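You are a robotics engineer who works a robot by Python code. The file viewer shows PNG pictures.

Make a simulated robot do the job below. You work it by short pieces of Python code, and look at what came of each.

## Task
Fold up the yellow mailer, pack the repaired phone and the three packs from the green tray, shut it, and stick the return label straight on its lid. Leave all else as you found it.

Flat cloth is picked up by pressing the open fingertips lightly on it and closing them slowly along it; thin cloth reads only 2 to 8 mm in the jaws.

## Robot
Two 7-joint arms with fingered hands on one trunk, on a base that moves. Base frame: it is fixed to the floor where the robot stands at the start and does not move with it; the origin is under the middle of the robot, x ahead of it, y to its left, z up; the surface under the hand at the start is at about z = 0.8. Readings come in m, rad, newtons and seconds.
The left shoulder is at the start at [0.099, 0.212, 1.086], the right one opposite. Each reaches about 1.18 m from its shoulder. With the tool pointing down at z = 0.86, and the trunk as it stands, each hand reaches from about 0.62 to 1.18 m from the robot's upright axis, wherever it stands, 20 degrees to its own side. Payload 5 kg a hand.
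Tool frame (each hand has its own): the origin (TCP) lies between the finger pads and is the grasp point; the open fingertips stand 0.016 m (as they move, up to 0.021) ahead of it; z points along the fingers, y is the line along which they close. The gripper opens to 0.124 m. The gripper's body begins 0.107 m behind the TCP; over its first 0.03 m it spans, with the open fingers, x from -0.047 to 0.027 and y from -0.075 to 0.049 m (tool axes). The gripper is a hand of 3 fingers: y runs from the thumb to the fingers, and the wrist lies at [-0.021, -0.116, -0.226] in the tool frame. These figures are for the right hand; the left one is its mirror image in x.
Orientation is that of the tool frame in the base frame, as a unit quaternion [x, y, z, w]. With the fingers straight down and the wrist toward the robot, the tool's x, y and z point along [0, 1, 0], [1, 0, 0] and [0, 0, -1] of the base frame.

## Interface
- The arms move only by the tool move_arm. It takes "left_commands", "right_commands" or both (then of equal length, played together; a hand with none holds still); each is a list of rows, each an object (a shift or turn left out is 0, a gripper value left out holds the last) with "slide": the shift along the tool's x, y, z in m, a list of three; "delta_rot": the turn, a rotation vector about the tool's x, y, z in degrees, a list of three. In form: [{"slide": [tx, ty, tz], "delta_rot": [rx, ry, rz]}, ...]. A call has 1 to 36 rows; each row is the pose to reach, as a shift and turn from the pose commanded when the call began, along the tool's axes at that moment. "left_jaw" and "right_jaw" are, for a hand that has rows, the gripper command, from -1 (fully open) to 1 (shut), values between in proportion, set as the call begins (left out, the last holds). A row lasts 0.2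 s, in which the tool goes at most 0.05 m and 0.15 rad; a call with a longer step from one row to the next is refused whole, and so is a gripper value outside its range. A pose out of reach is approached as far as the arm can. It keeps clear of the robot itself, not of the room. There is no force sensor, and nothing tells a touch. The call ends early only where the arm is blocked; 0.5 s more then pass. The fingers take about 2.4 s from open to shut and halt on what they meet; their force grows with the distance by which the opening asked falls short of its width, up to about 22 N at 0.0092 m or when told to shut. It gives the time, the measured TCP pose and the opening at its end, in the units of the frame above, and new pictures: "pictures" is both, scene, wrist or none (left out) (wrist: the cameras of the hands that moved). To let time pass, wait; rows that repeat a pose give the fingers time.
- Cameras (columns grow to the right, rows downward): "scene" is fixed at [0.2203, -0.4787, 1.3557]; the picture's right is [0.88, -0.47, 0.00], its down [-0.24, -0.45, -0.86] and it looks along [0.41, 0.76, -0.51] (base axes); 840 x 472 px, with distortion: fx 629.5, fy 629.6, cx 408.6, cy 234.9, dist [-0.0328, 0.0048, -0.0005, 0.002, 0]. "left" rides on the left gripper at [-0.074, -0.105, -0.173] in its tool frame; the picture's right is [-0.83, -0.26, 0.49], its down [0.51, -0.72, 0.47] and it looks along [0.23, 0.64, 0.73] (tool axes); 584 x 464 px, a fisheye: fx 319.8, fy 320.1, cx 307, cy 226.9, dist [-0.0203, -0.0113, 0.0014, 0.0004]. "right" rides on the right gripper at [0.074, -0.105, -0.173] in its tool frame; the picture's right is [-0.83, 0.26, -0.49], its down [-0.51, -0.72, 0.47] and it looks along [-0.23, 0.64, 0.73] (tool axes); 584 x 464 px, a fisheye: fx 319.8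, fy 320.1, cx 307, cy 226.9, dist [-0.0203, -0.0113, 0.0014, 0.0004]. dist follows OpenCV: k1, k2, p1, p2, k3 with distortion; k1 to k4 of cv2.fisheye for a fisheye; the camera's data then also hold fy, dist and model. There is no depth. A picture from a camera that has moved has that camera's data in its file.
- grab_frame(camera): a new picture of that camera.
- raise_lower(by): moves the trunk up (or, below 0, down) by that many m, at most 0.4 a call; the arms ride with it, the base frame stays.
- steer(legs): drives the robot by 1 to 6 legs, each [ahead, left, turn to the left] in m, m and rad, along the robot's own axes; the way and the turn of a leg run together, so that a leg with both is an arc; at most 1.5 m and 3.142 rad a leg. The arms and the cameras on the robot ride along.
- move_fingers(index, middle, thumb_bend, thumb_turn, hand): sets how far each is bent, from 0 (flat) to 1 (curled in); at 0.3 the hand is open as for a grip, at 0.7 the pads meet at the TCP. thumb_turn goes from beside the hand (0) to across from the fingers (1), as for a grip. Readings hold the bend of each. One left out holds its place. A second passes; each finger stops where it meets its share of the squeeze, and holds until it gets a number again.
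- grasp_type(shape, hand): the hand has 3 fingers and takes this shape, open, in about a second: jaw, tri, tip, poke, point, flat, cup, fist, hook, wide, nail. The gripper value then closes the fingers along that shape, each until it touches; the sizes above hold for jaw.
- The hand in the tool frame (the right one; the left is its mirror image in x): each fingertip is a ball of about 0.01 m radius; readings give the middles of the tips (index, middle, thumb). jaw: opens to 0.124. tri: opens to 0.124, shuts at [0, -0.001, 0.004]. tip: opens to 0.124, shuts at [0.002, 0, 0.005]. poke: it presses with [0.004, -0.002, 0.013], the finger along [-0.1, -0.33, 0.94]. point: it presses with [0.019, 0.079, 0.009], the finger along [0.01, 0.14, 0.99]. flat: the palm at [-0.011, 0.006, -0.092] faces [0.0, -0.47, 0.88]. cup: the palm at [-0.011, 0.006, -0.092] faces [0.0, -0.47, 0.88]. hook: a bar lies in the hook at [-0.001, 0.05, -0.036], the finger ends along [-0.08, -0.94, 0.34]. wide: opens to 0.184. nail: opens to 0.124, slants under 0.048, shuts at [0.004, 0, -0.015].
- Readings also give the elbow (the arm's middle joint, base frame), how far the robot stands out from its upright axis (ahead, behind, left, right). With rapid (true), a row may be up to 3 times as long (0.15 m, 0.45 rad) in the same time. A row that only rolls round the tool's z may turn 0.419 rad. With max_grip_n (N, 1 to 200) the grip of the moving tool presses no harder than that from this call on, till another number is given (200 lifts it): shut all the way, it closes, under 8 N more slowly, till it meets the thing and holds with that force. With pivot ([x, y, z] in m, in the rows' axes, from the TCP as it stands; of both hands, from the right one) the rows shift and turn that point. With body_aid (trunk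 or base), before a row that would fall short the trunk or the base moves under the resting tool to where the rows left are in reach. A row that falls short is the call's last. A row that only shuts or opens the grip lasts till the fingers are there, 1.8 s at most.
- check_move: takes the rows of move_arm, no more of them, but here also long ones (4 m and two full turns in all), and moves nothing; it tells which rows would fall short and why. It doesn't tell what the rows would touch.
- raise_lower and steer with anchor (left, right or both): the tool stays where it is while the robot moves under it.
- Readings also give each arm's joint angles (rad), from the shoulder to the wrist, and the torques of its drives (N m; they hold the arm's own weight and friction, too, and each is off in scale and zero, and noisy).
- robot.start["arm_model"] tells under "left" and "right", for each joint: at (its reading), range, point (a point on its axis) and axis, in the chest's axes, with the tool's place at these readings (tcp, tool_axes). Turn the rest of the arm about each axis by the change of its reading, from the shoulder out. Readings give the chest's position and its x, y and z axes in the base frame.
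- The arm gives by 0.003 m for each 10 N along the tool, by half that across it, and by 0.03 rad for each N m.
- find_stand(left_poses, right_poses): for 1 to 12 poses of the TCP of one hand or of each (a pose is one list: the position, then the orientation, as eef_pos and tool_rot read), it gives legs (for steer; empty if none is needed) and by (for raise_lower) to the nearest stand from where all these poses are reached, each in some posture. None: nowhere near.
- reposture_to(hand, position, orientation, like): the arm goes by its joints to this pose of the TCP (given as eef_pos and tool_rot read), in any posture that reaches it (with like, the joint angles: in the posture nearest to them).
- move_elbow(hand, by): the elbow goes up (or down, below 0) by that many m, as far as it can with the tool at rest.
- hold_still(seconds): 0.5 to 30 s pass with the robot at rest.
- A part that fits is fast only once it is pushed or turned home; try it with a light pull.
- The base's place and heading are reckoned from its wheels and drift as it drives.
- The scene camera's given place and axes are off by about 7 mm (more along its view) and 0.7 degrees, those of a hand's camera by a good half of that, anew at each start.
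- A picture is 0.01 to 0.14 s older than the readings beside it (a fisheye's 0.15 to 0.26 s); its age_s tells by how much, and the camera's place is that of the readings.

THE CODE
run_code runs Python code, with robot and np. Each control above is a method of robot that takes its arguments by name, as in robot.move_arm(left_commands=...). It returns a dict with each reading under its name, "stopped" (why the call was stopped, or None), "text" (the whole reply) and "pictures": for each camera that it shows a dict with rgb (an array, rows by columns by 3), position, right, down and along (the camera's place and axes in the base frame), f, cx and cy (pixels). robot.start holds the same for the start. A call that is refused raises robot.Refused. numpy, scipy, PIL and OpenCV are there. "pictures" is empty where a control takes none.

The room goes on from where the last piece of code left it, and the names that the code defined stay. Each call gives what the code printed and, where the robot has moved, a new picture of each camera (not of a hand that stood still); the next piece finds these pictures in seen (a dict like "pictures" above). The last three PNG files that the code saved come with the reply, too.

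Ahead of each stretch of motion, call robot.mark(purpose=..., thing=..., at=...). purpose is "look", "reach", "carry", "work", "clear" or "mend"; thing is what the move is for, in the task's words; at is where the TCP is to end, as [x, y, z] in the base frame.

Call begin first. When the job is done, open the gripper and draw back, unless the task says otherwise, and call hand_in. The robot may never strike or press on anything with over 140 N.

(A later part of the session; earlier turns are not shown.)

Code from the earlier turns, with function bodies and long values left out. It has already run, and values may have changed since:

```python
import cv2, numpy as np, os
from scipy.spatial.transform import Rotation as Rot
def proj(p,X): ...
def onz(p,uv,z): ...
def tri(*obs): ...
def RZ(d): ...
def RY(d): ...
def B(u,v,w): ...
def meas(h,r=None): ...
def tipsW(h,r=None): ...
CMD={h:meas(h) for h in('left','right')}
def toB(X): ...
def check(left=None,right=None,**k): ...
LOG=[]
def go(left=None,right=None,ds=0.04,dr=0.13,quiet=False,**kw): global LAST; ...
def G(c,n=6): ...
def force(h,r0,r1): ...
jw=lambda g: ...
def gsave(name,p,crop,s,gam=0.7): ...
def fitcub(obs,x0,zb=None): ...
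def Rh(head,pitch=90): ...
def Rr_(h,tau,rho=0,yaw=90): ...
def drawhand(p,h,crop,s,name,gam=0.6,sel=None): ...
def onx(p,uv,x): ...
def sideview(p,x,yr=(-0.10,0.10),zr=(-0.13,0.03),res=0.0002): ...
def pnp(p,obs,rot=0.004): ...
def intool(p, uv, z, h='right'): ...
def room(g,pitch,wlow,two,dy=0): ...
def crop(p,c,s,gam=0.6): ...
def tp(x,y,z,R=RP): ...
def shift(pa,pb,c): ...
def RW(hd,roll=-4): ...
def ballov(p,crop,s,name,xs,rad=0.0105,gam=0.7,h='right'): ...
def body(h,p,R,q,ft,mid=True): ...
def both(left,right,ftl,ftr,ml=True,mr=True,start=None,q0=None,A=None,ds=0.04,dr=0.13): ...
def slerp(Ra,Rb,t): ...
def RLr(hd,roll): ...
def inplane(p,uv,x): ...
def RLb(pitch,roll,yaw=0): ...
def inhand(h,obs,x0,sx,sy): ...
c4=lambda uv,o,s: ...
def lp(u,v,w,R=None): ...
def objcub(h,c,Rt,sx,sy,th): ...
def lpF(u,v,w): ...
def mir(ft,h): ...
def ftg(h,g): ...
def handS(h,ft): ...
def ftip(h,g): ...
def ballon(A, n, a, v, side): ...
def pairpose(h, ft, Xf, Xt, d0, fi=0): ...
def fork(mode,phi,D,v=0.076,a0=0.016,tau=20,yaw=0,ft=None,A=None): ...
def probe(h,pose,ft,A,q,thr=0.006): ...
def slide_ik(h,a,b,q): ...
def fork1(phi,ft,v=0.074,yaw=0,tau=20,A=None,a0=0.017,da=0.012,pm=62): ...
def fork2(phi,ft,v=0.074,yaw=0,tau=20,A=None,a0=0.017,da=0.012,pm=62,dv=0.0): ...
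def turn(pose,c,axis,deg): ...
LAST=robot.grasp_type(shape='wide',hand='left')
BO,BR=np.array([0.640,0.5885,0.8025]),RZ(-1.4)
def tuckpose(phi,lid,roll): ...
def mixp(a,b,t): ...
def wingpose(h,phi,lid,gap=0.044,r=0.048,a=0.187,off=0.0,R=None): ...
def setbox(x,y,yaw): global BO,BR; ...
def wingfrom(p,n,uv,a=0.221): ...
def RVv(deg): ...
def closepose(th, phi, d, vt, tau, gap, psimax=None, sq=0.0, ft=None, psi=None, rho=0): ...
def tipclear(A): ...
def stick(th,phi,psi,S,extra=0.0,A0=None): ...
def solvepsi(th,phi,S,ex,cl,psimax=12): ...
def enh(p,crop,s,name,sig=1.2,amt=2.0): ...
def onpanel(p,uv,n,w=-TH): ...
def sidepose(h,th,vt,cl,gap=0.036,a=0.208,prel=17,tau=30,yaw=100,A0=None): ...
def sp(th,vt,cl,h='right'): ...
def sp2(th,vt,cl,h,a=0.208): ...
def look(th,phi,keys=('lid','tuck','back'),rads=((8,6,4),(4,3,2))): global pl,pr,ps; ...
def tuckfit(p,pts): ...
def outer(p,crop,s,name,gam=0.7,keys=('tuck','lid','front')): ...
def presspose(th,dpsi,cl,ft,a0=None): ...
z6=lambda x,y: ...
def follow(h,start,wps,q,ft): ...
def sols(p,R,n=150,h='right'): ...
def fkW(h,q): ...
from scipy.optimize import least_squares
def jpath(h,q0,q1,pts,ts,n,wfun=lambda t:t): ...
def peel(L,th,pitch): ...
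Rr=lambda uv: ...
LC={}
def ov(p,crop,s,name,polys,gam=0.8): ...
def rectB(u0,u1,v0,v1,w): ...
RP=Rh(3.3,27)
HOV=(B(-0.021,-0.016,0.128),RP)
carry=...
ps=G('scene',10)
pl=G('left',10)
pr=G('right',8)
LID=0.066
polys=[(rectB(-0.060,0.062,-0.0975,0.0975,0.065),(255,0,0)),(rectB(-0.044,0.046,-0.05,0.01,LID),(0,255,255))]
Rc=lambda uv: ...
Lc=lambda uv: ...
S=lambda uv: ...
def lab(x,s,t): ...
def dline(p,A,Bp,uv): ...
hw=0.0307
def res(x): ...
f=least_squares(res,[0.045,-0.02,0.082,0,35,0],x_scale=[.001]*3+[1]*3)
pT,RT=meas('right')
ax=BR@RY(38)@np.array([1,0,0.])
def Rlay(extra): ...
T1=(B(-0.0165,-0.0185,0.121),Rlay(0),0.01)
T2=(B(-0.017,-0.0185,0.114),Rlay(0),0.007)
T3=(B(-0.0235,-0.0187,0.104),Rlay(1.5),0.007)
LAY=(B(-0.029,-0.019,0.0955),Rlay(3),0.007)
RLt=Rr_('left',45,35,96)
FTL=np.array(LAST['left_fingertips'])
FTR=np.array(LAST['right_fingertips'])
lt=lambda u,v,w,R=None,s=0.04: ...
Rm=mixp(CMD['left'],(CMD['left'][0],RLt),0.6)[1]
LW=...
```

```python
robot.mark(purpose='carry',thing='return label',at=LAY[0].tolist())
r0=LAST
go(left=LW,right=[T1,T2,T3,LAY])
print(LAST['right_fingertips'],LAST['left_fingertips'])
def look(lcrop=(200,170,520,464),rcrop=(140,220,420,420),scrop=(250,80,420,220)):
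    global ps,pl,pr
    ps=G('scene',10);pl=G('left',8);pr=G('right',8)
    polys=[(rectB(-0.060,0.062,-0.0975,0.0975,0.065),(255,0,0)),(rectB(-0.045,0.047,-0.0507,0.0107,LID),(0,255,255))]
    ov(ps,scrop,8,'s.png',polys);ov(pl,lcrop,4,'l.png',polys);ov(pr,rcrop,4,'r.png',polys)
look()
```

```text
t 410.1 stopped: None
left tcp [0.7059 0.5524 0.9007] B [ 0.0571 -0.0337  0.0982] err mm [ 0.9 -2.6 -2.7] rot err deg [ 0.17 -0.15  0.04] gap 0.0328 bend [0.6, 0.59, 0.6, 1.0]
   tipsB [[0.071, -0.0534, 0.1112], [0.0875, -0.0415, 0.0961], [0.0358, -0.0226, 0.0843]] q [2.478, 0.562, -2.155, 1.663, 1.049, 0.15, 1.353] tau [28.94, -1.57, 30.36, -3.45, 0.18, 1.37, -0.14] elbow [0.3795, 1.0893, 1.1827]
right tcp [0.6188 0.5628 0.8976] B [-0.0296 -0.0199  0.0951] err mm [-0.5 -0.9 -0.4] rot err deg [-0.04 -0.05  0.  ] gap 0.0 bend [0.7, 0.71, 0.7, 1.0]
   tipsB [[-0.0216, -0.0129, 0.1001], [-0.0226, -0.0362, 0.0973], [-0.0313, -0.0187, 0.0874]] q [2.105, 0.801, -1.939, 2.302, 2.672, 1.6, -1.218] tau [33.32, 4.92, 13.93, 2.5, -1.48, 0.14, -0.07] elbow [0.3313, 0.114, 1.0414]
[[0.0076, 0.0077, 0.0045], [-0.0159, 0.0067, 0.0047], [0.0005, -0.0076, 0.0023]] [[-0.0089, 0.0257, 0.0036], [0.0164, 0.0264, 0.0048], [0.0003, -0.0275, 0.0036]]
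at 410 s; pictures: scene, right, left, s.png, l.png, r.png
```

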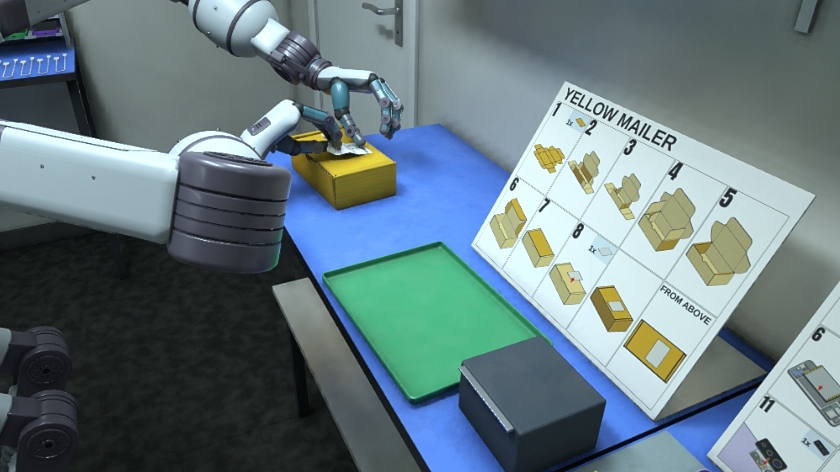

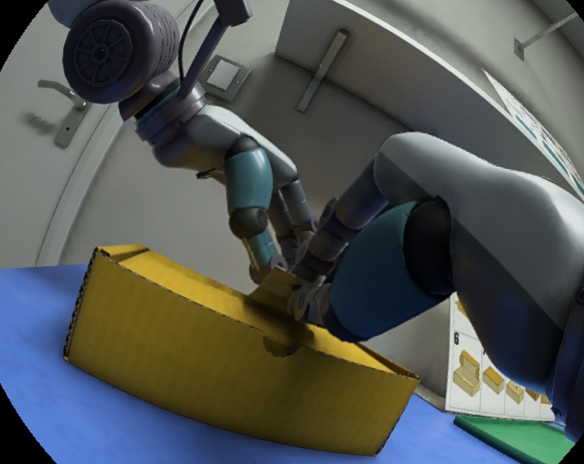

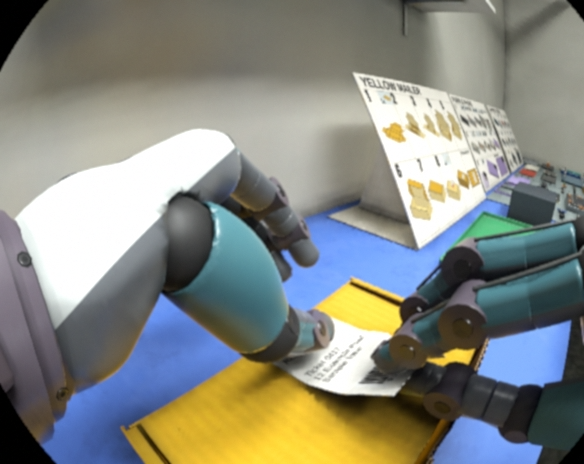

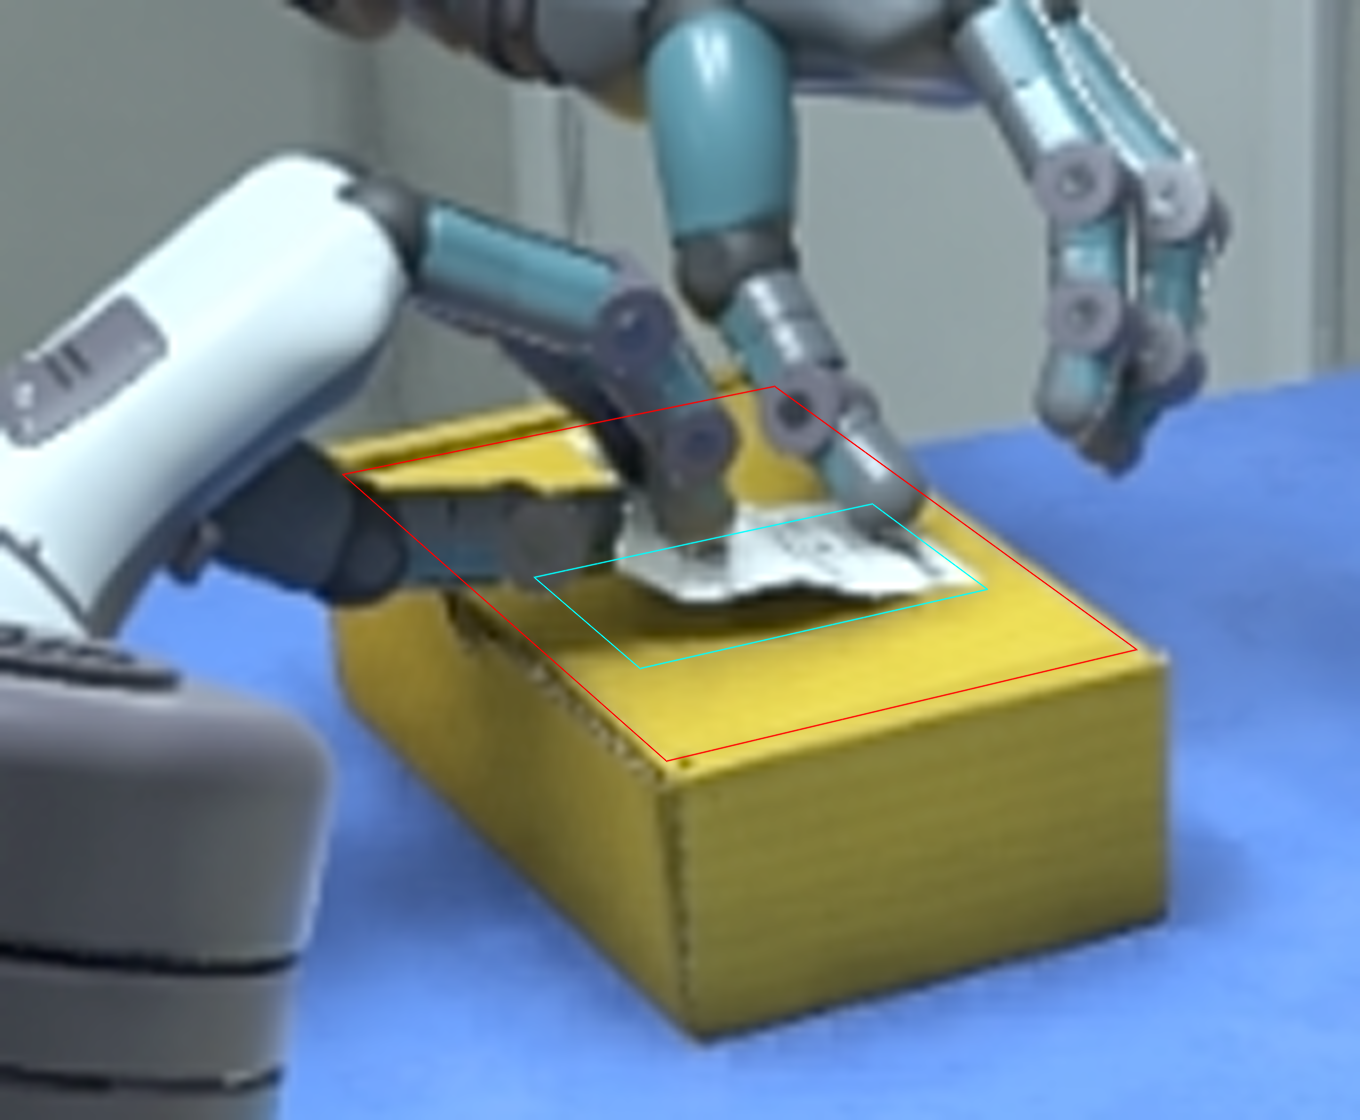

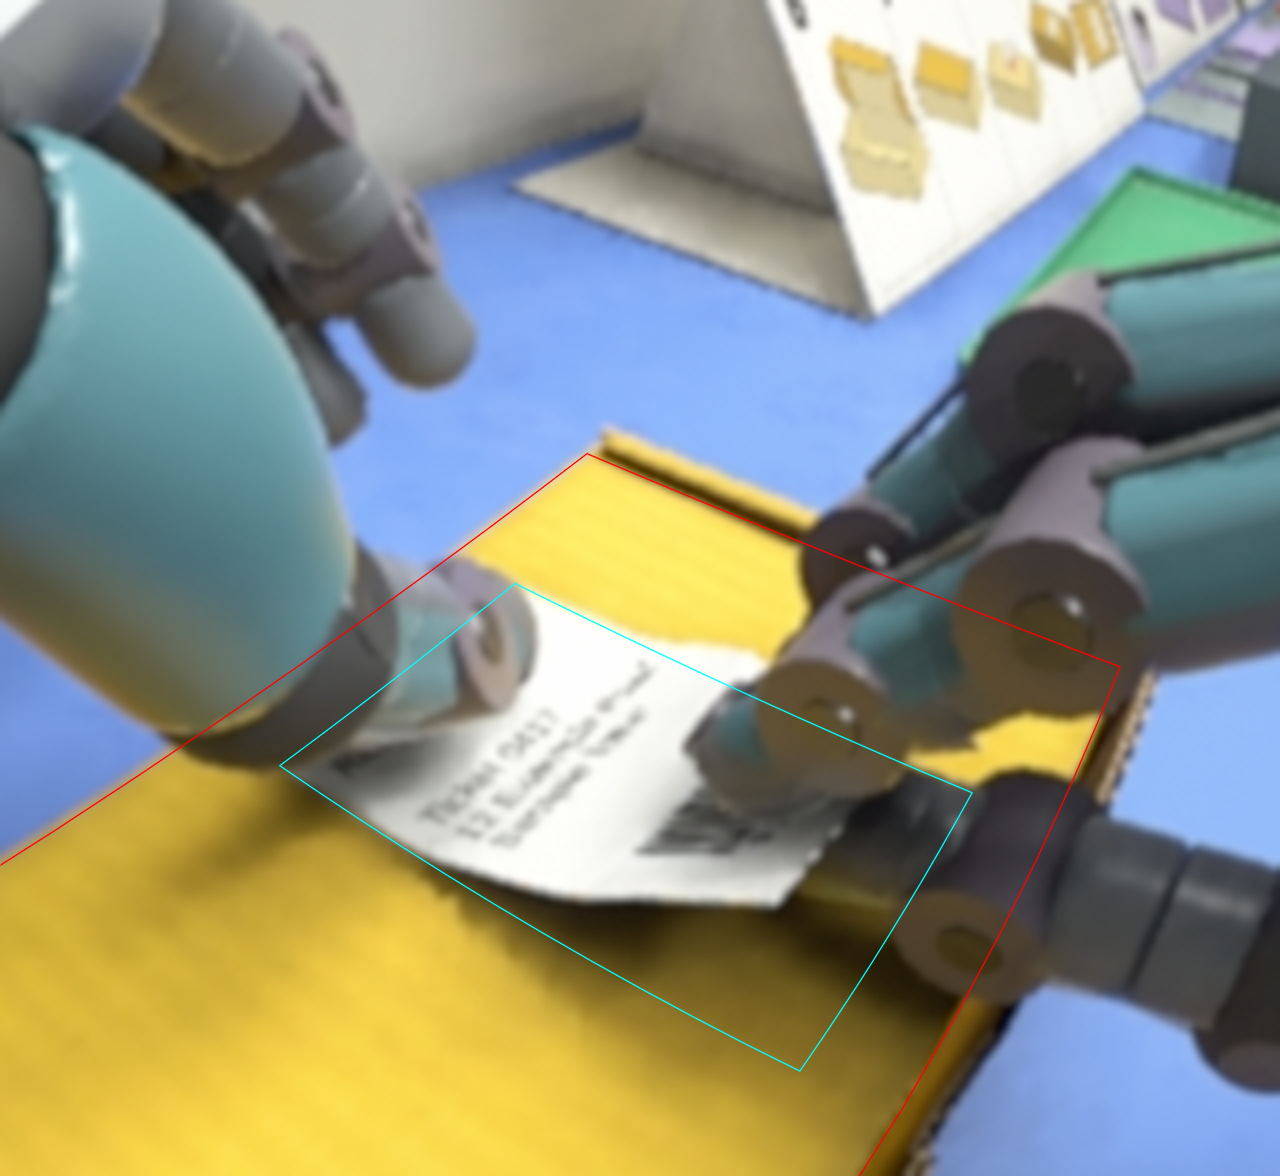

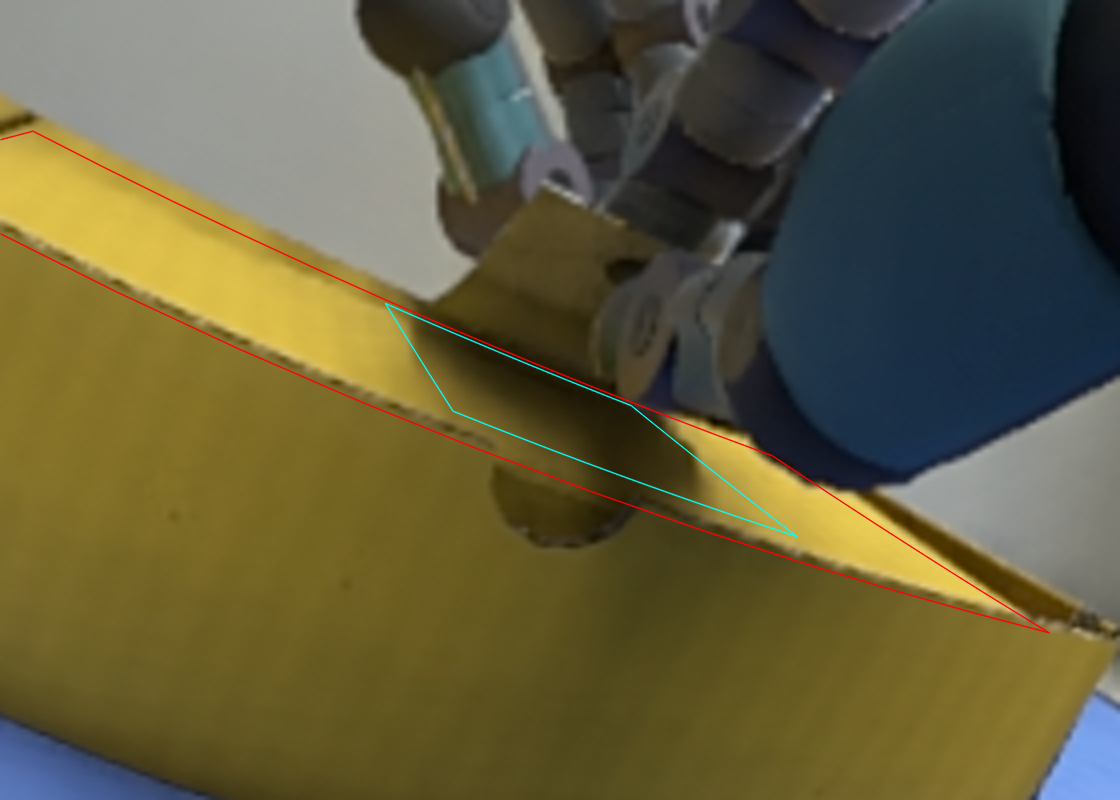

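```python
robot.mark(purpose='work',thing='return label',at=lt(0.034,-0.019,0.077)[0].tolist())
r0=LAST
go(left=[lt(0.034,-0.019,0.0775,None,0.005)])
print(LAST['left_fingertips'],force('left',r0,LAST))
look()
```

```text
t 411.3 stopped: None
left tcp [0.7048 0.5562 0.8947] B [ 0.0561 -0.0299  0.0922] err mm [0.8 0.2 0.8] rot err deg [0.2  0.05 0.12] gap 0.0336 bend [0.6, 0.59, 0.6, 1.0]
   tipsB [[0.0701, -0.0496, 0.1052], [0.0865, -0.0376, 0.09], [0.0355, -0.0209, 0.0807]] q [2.485, 0.564, -2.171, 1.665, 1.086, 0.162, 1.318] tau [26.57, -3.92, 25.11, -3.28, 0.0, 0.48, -0.29] elbow [0.3836, 1.0908, 1.183]
[[-0.0089, 0.0257, 0.0036], [0.0164, 0.0264, 0.0048], [-0.0017, -0.025, 0.0034]] [ 1.4 -2.  -5.8]
at 411 s; pictures: scene, left, s.png, l.png, r.png
```

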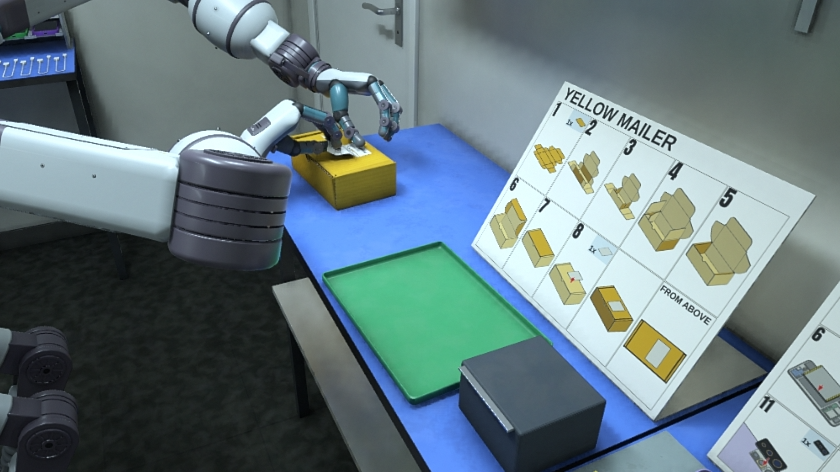

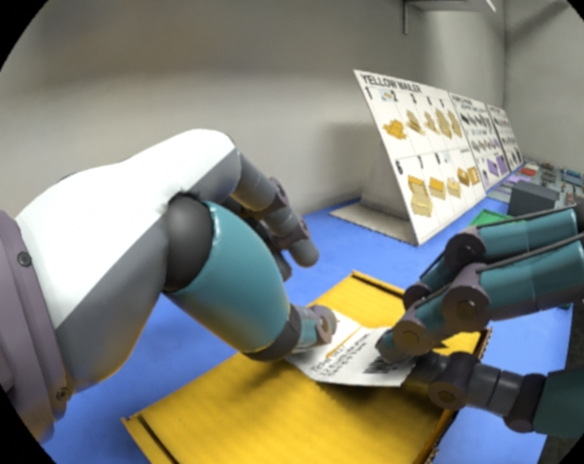

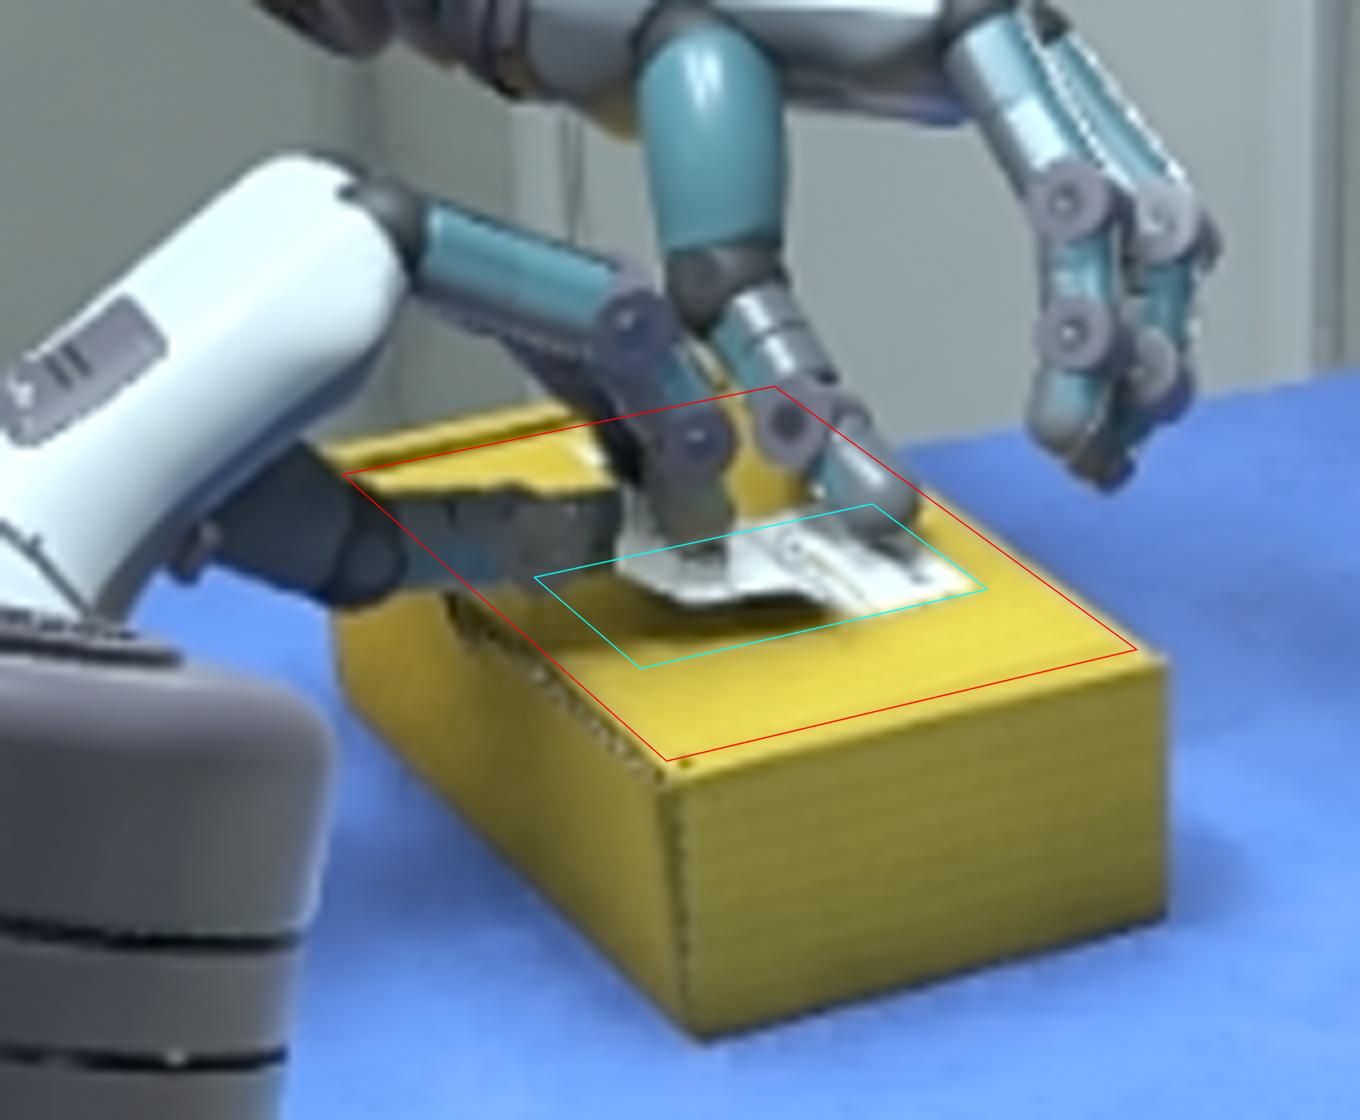

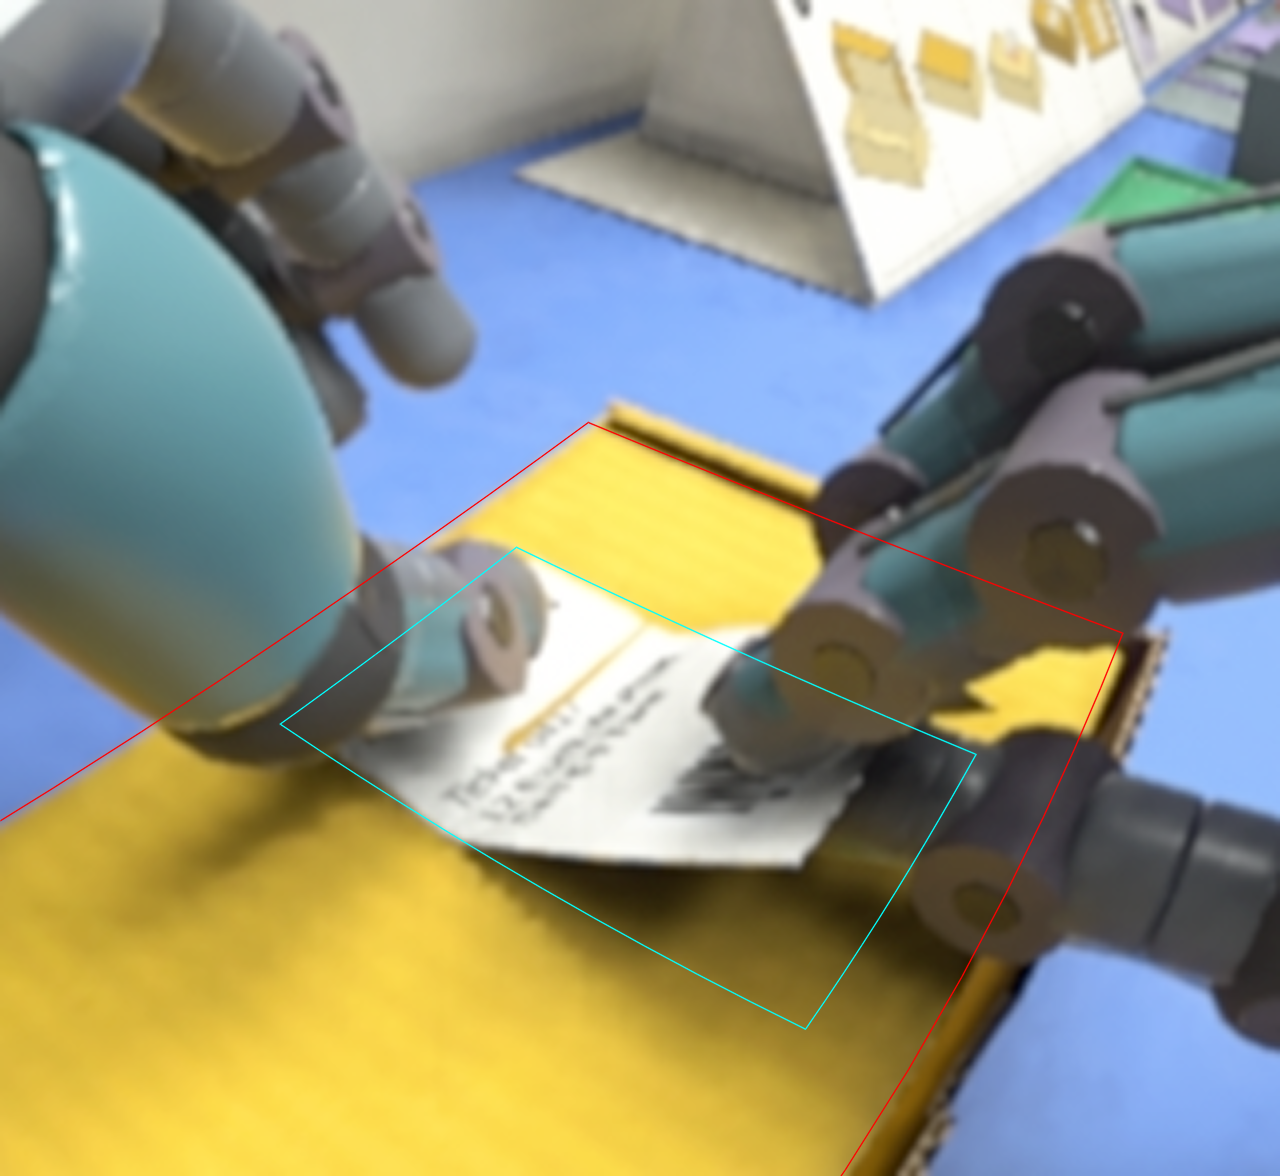

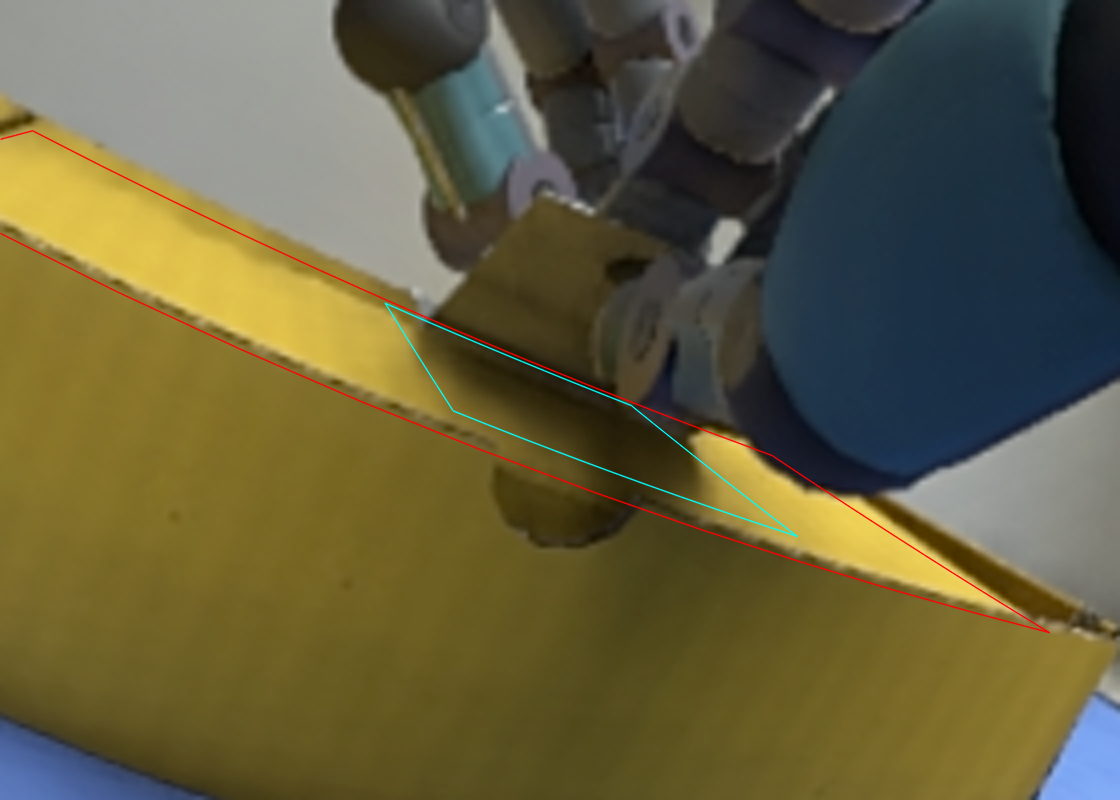

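```python
O1=(B(-0.027,-0.019,0.0995),LAY[1]);O2=(B(-0.045,-0.019,0.0995),LAY[1],0.009);O3=(B(-0.070,-0.021,0.102),RVv(4)@LAY[1],0.013)
both(None,[O1,O2,O3],np.array(LAST['left_fingertips']),ftg('right',0.009));check(right=[O1,O1,O1,O2,O3])
robot.mark(purpose='clear',thing='return label',at=O3[0].tolist())
go(right=[O1,O1,O1,O2,O3],right_jaw=jw(0.009))
print(LAST['right_fingertips'],LAST['left_fingertips'])
look()
```

```text
{'left': 1, 'right': 5} {'l-back': (16, 'thumbtip', 0), 'l-lid': (1, 'thumbtip', 0), 'r-front': (6, 'thumb2', 1), 'r-lid': (7, 'thumb2', 0), 'r-tuck': (8, 'thumb2', 1), 'l-r': (23, 'thumb2/indextip', 0)} margins {'left': np.float64(0.4), 'right': np.float64(0.1)} {'left': [2.48, 0.56, -2.17, 1.67, 1.09, 0.16, 1.31], 'right': [2.13, 0.83, -1.94, 2.42, 2.76, 1.65, -1.26]}
7 rows: every row is in reach
right fingertips at the last pose, as now bent (base frame): [[0.585, 0.568, 0.909], [0.586, 0.544, 0.906], [0.576, 0.561, 0.896]]
t 414.2 stopped: None
right tcp [0.5785 0.5591 0.9054] B [-0.07   -0.022   0.1029] err mm [ 0.1 -1.   0.9] rot err deg [ 0.11 -0.05 -0.02] gap 0.0084 bend [0.7, 0.69, 0.67, 1.0]
   tipsB [[-0.0603, -0.0137, 0.1108], [-0.0601, -0.0383, 0.1079], [-0.0754, -0.0194, 0.0897]] q [2.121, 0.831, -1.929, 2.41, 2.752, 1.642, -1.26] tau [30.97, 4.73, 12.72, 2.92, -1.62, 0.13, -0.16] elbow [0.3219, 0.1063, 1.0449]
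[[0.0092, 0.0112, 0.0038], [-0.0155, 0.011, 0.0052], [0.0013, -0.0141, 0.0029]] [[-0.0089, 0.0257, 0.0036], [0.0164, 0.0264, 0.0048], [-0.0001, -0.0287, 0.0039]]
at 415 s; pictures: scene, right, s.png, l.png, r.png
```

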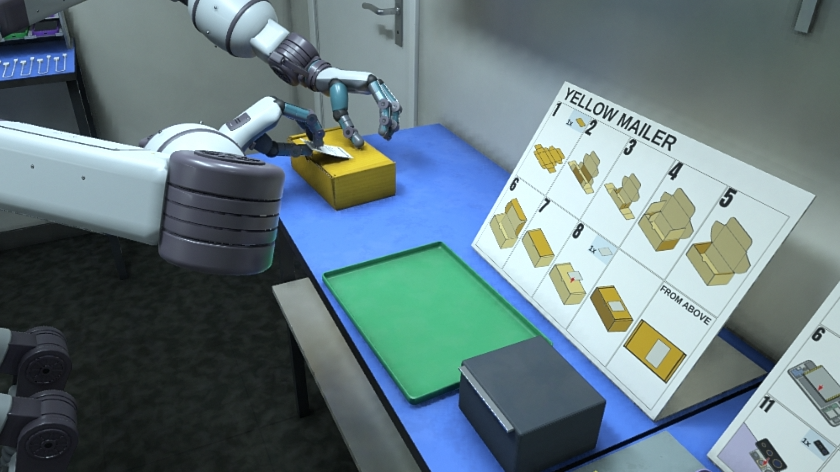

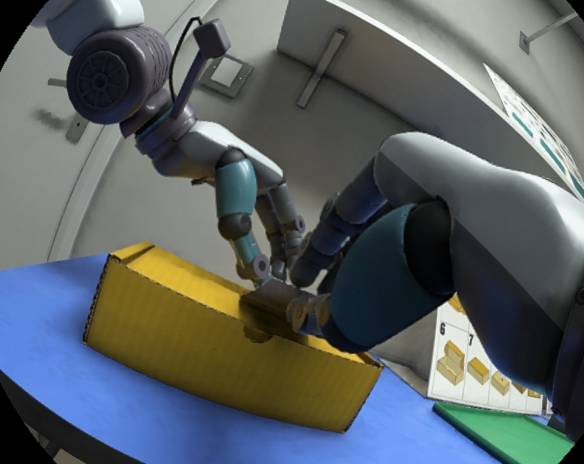

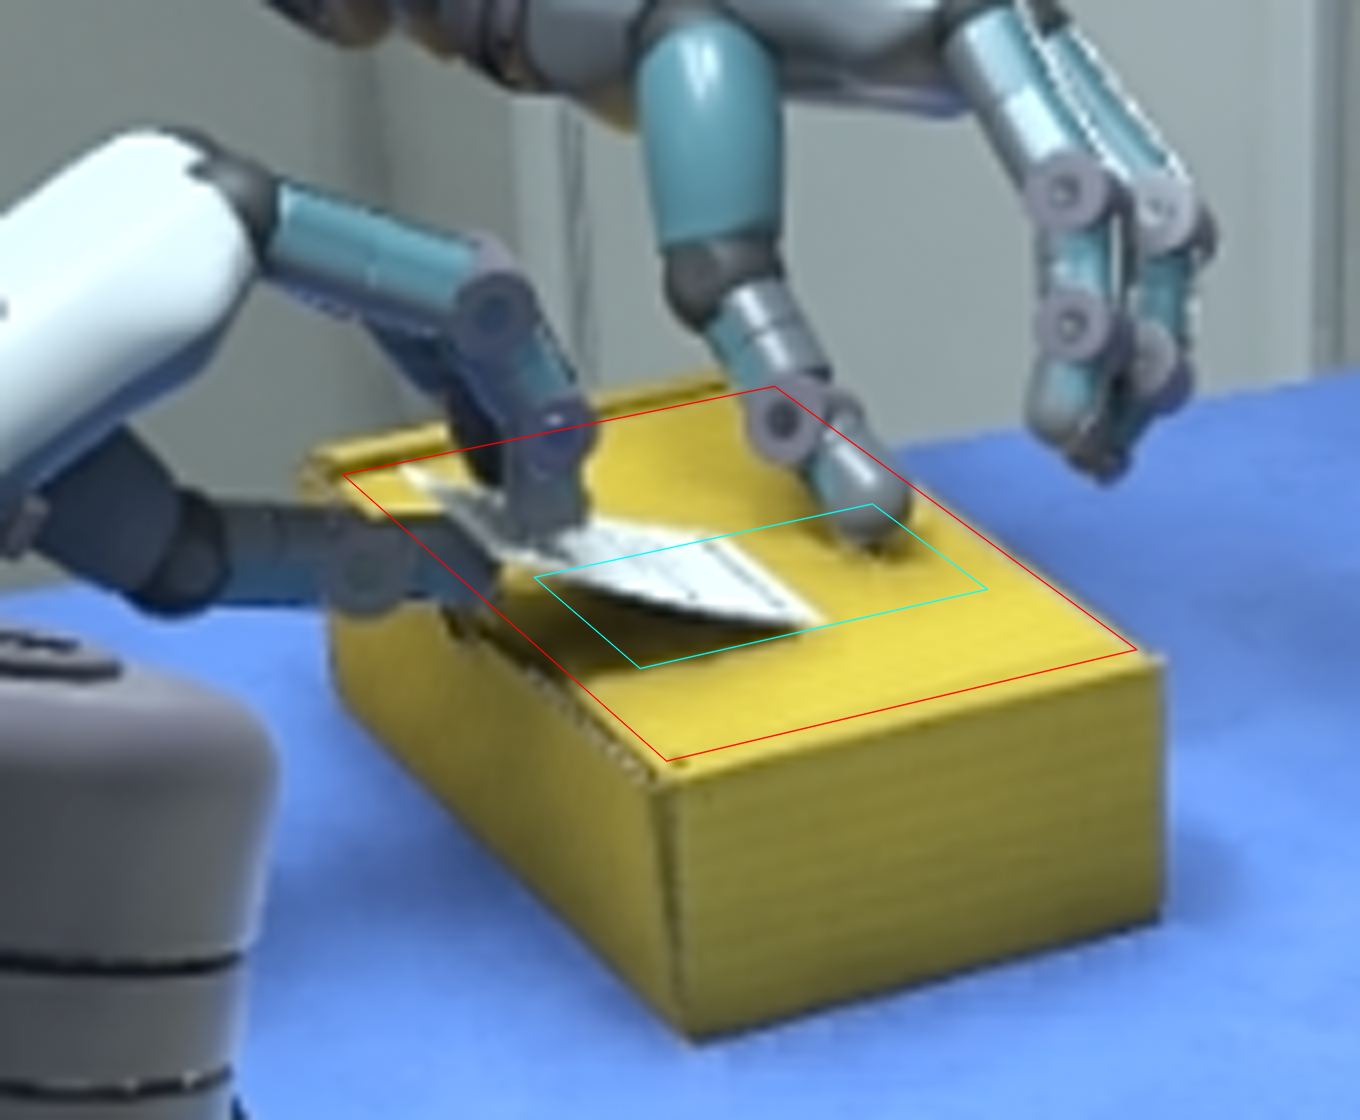

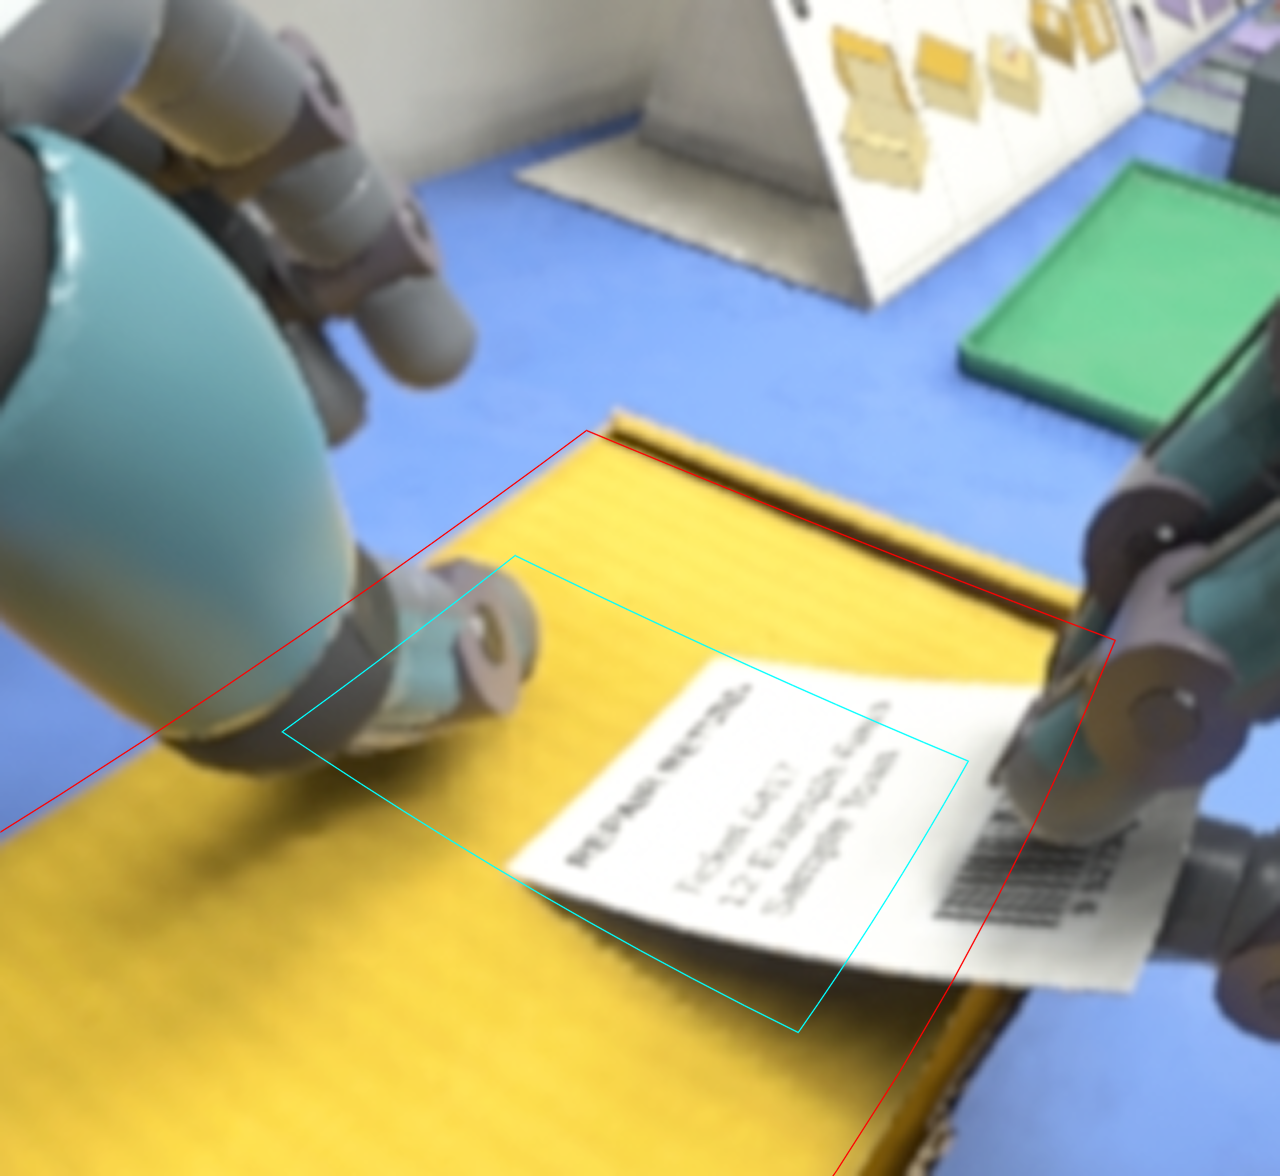

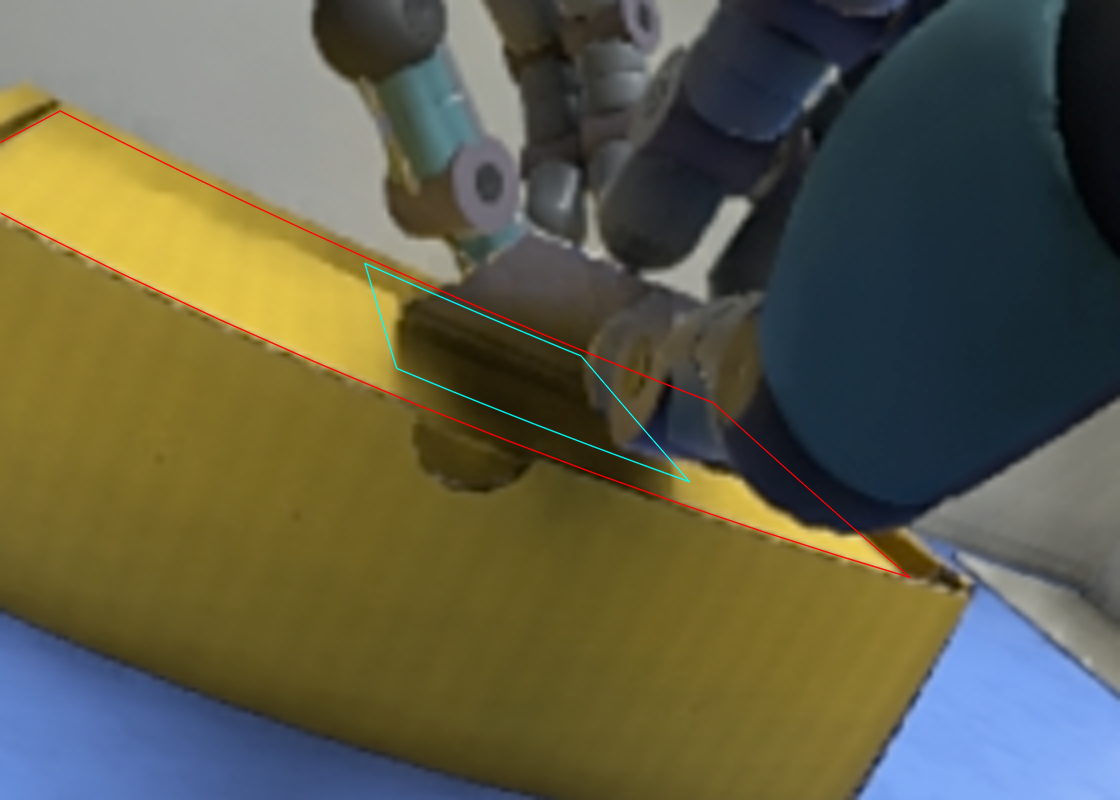

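```python
Rc=lambda uv:np.array(uv,float)/4-0.5+[140,220];Lc=lambda uv:np.array(uv,float)/4-0.5+[200,170];S=lambda uv:np.array(uv,float)/8-0.5+[250,80]
pT,RT=meas('right')
X,res_=tri((pl,Lc((1132,992))),(pr,Rc((520,230))),(ps,S((393,463))));print('NL',toB(X).round(4),res_,'tool',(RT.T@(X-pT)).round(4))
X,res_=tri((pl,Lc((505,870))),(ps,S((722,532))));print('FL',toB(X).round(4),res_,'tool',(RT.T@(X-pT)).round(4))
X,res_=tri((pl,Lc((718,654))),(ps,S((826,623))));print('FR',toB(X).round(4),res_,'tool',(RT.T@(X-pT)).round(4))
print(toB(onz(pl,Lc([(505,870),(718,654)]),0.8025+0.067)).round(4))
print('left now',toB(tipsW('left')).round(4).tolist(),force('left',LOG[-3],LAST))
print(LAST['text'][-400:])
gsave('r.png',pr,(230,240,350,350),10,0.55)
enh(pl,(400,320,530,440),9,'l.png')
```

```text
NL [-0.0792  0.0102  0.1017] [array([ 0.5, -2.4]), array([-1.3, -1.1]), array([-0.2,  0.5])] tool [ 0.0317 -0.0089 -0.0064]
FL [0.0043 0.0102 0.0668] [array([-1.2, -1.7]), array([-0.5,  0.3])] tool [0.0318 0.0088 0.0822]
FR [ 0.0034 -0.0503  0.0662] [array([-0.5, -0.7]), array([-0.2,  0.2])] tool [-0.0285  0.013   0.0809]
[[ 0.0029  0.0109  0.067 ]
 [ 0.0024 -0.049   0.067 ]]
left now [[0.0684, -0.0487, 0.1089], [0.0847, -0.0368, 0.0937], [0.0318, -0.0178, 0.0817]] [  2.   -3.1 -10.9]
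12.72, 2.92, -1.62, 0.13, -0.16]
right_elbow: [0.3219, 0.1063, 1.0449]
right joints allow a turn about the tool's z of: [2.094, -1.396]
trunk travel left (down, up): [-0.275, 0.288]
robot x, y, heading: [-0.1244, 0.6457, 0.001]
stands out: [0.905, 0.298, 0.536, 0.629]
chest position: [-0.0426, 0.6477, 1.0998]
chest axes: [[0.8085, 0.0025, -0.5885], [-0.0032, 1.0, -0.0002], [0.5885, 0.002, 0.8085]]
at 415 s; pictures: r.png, l.png
```

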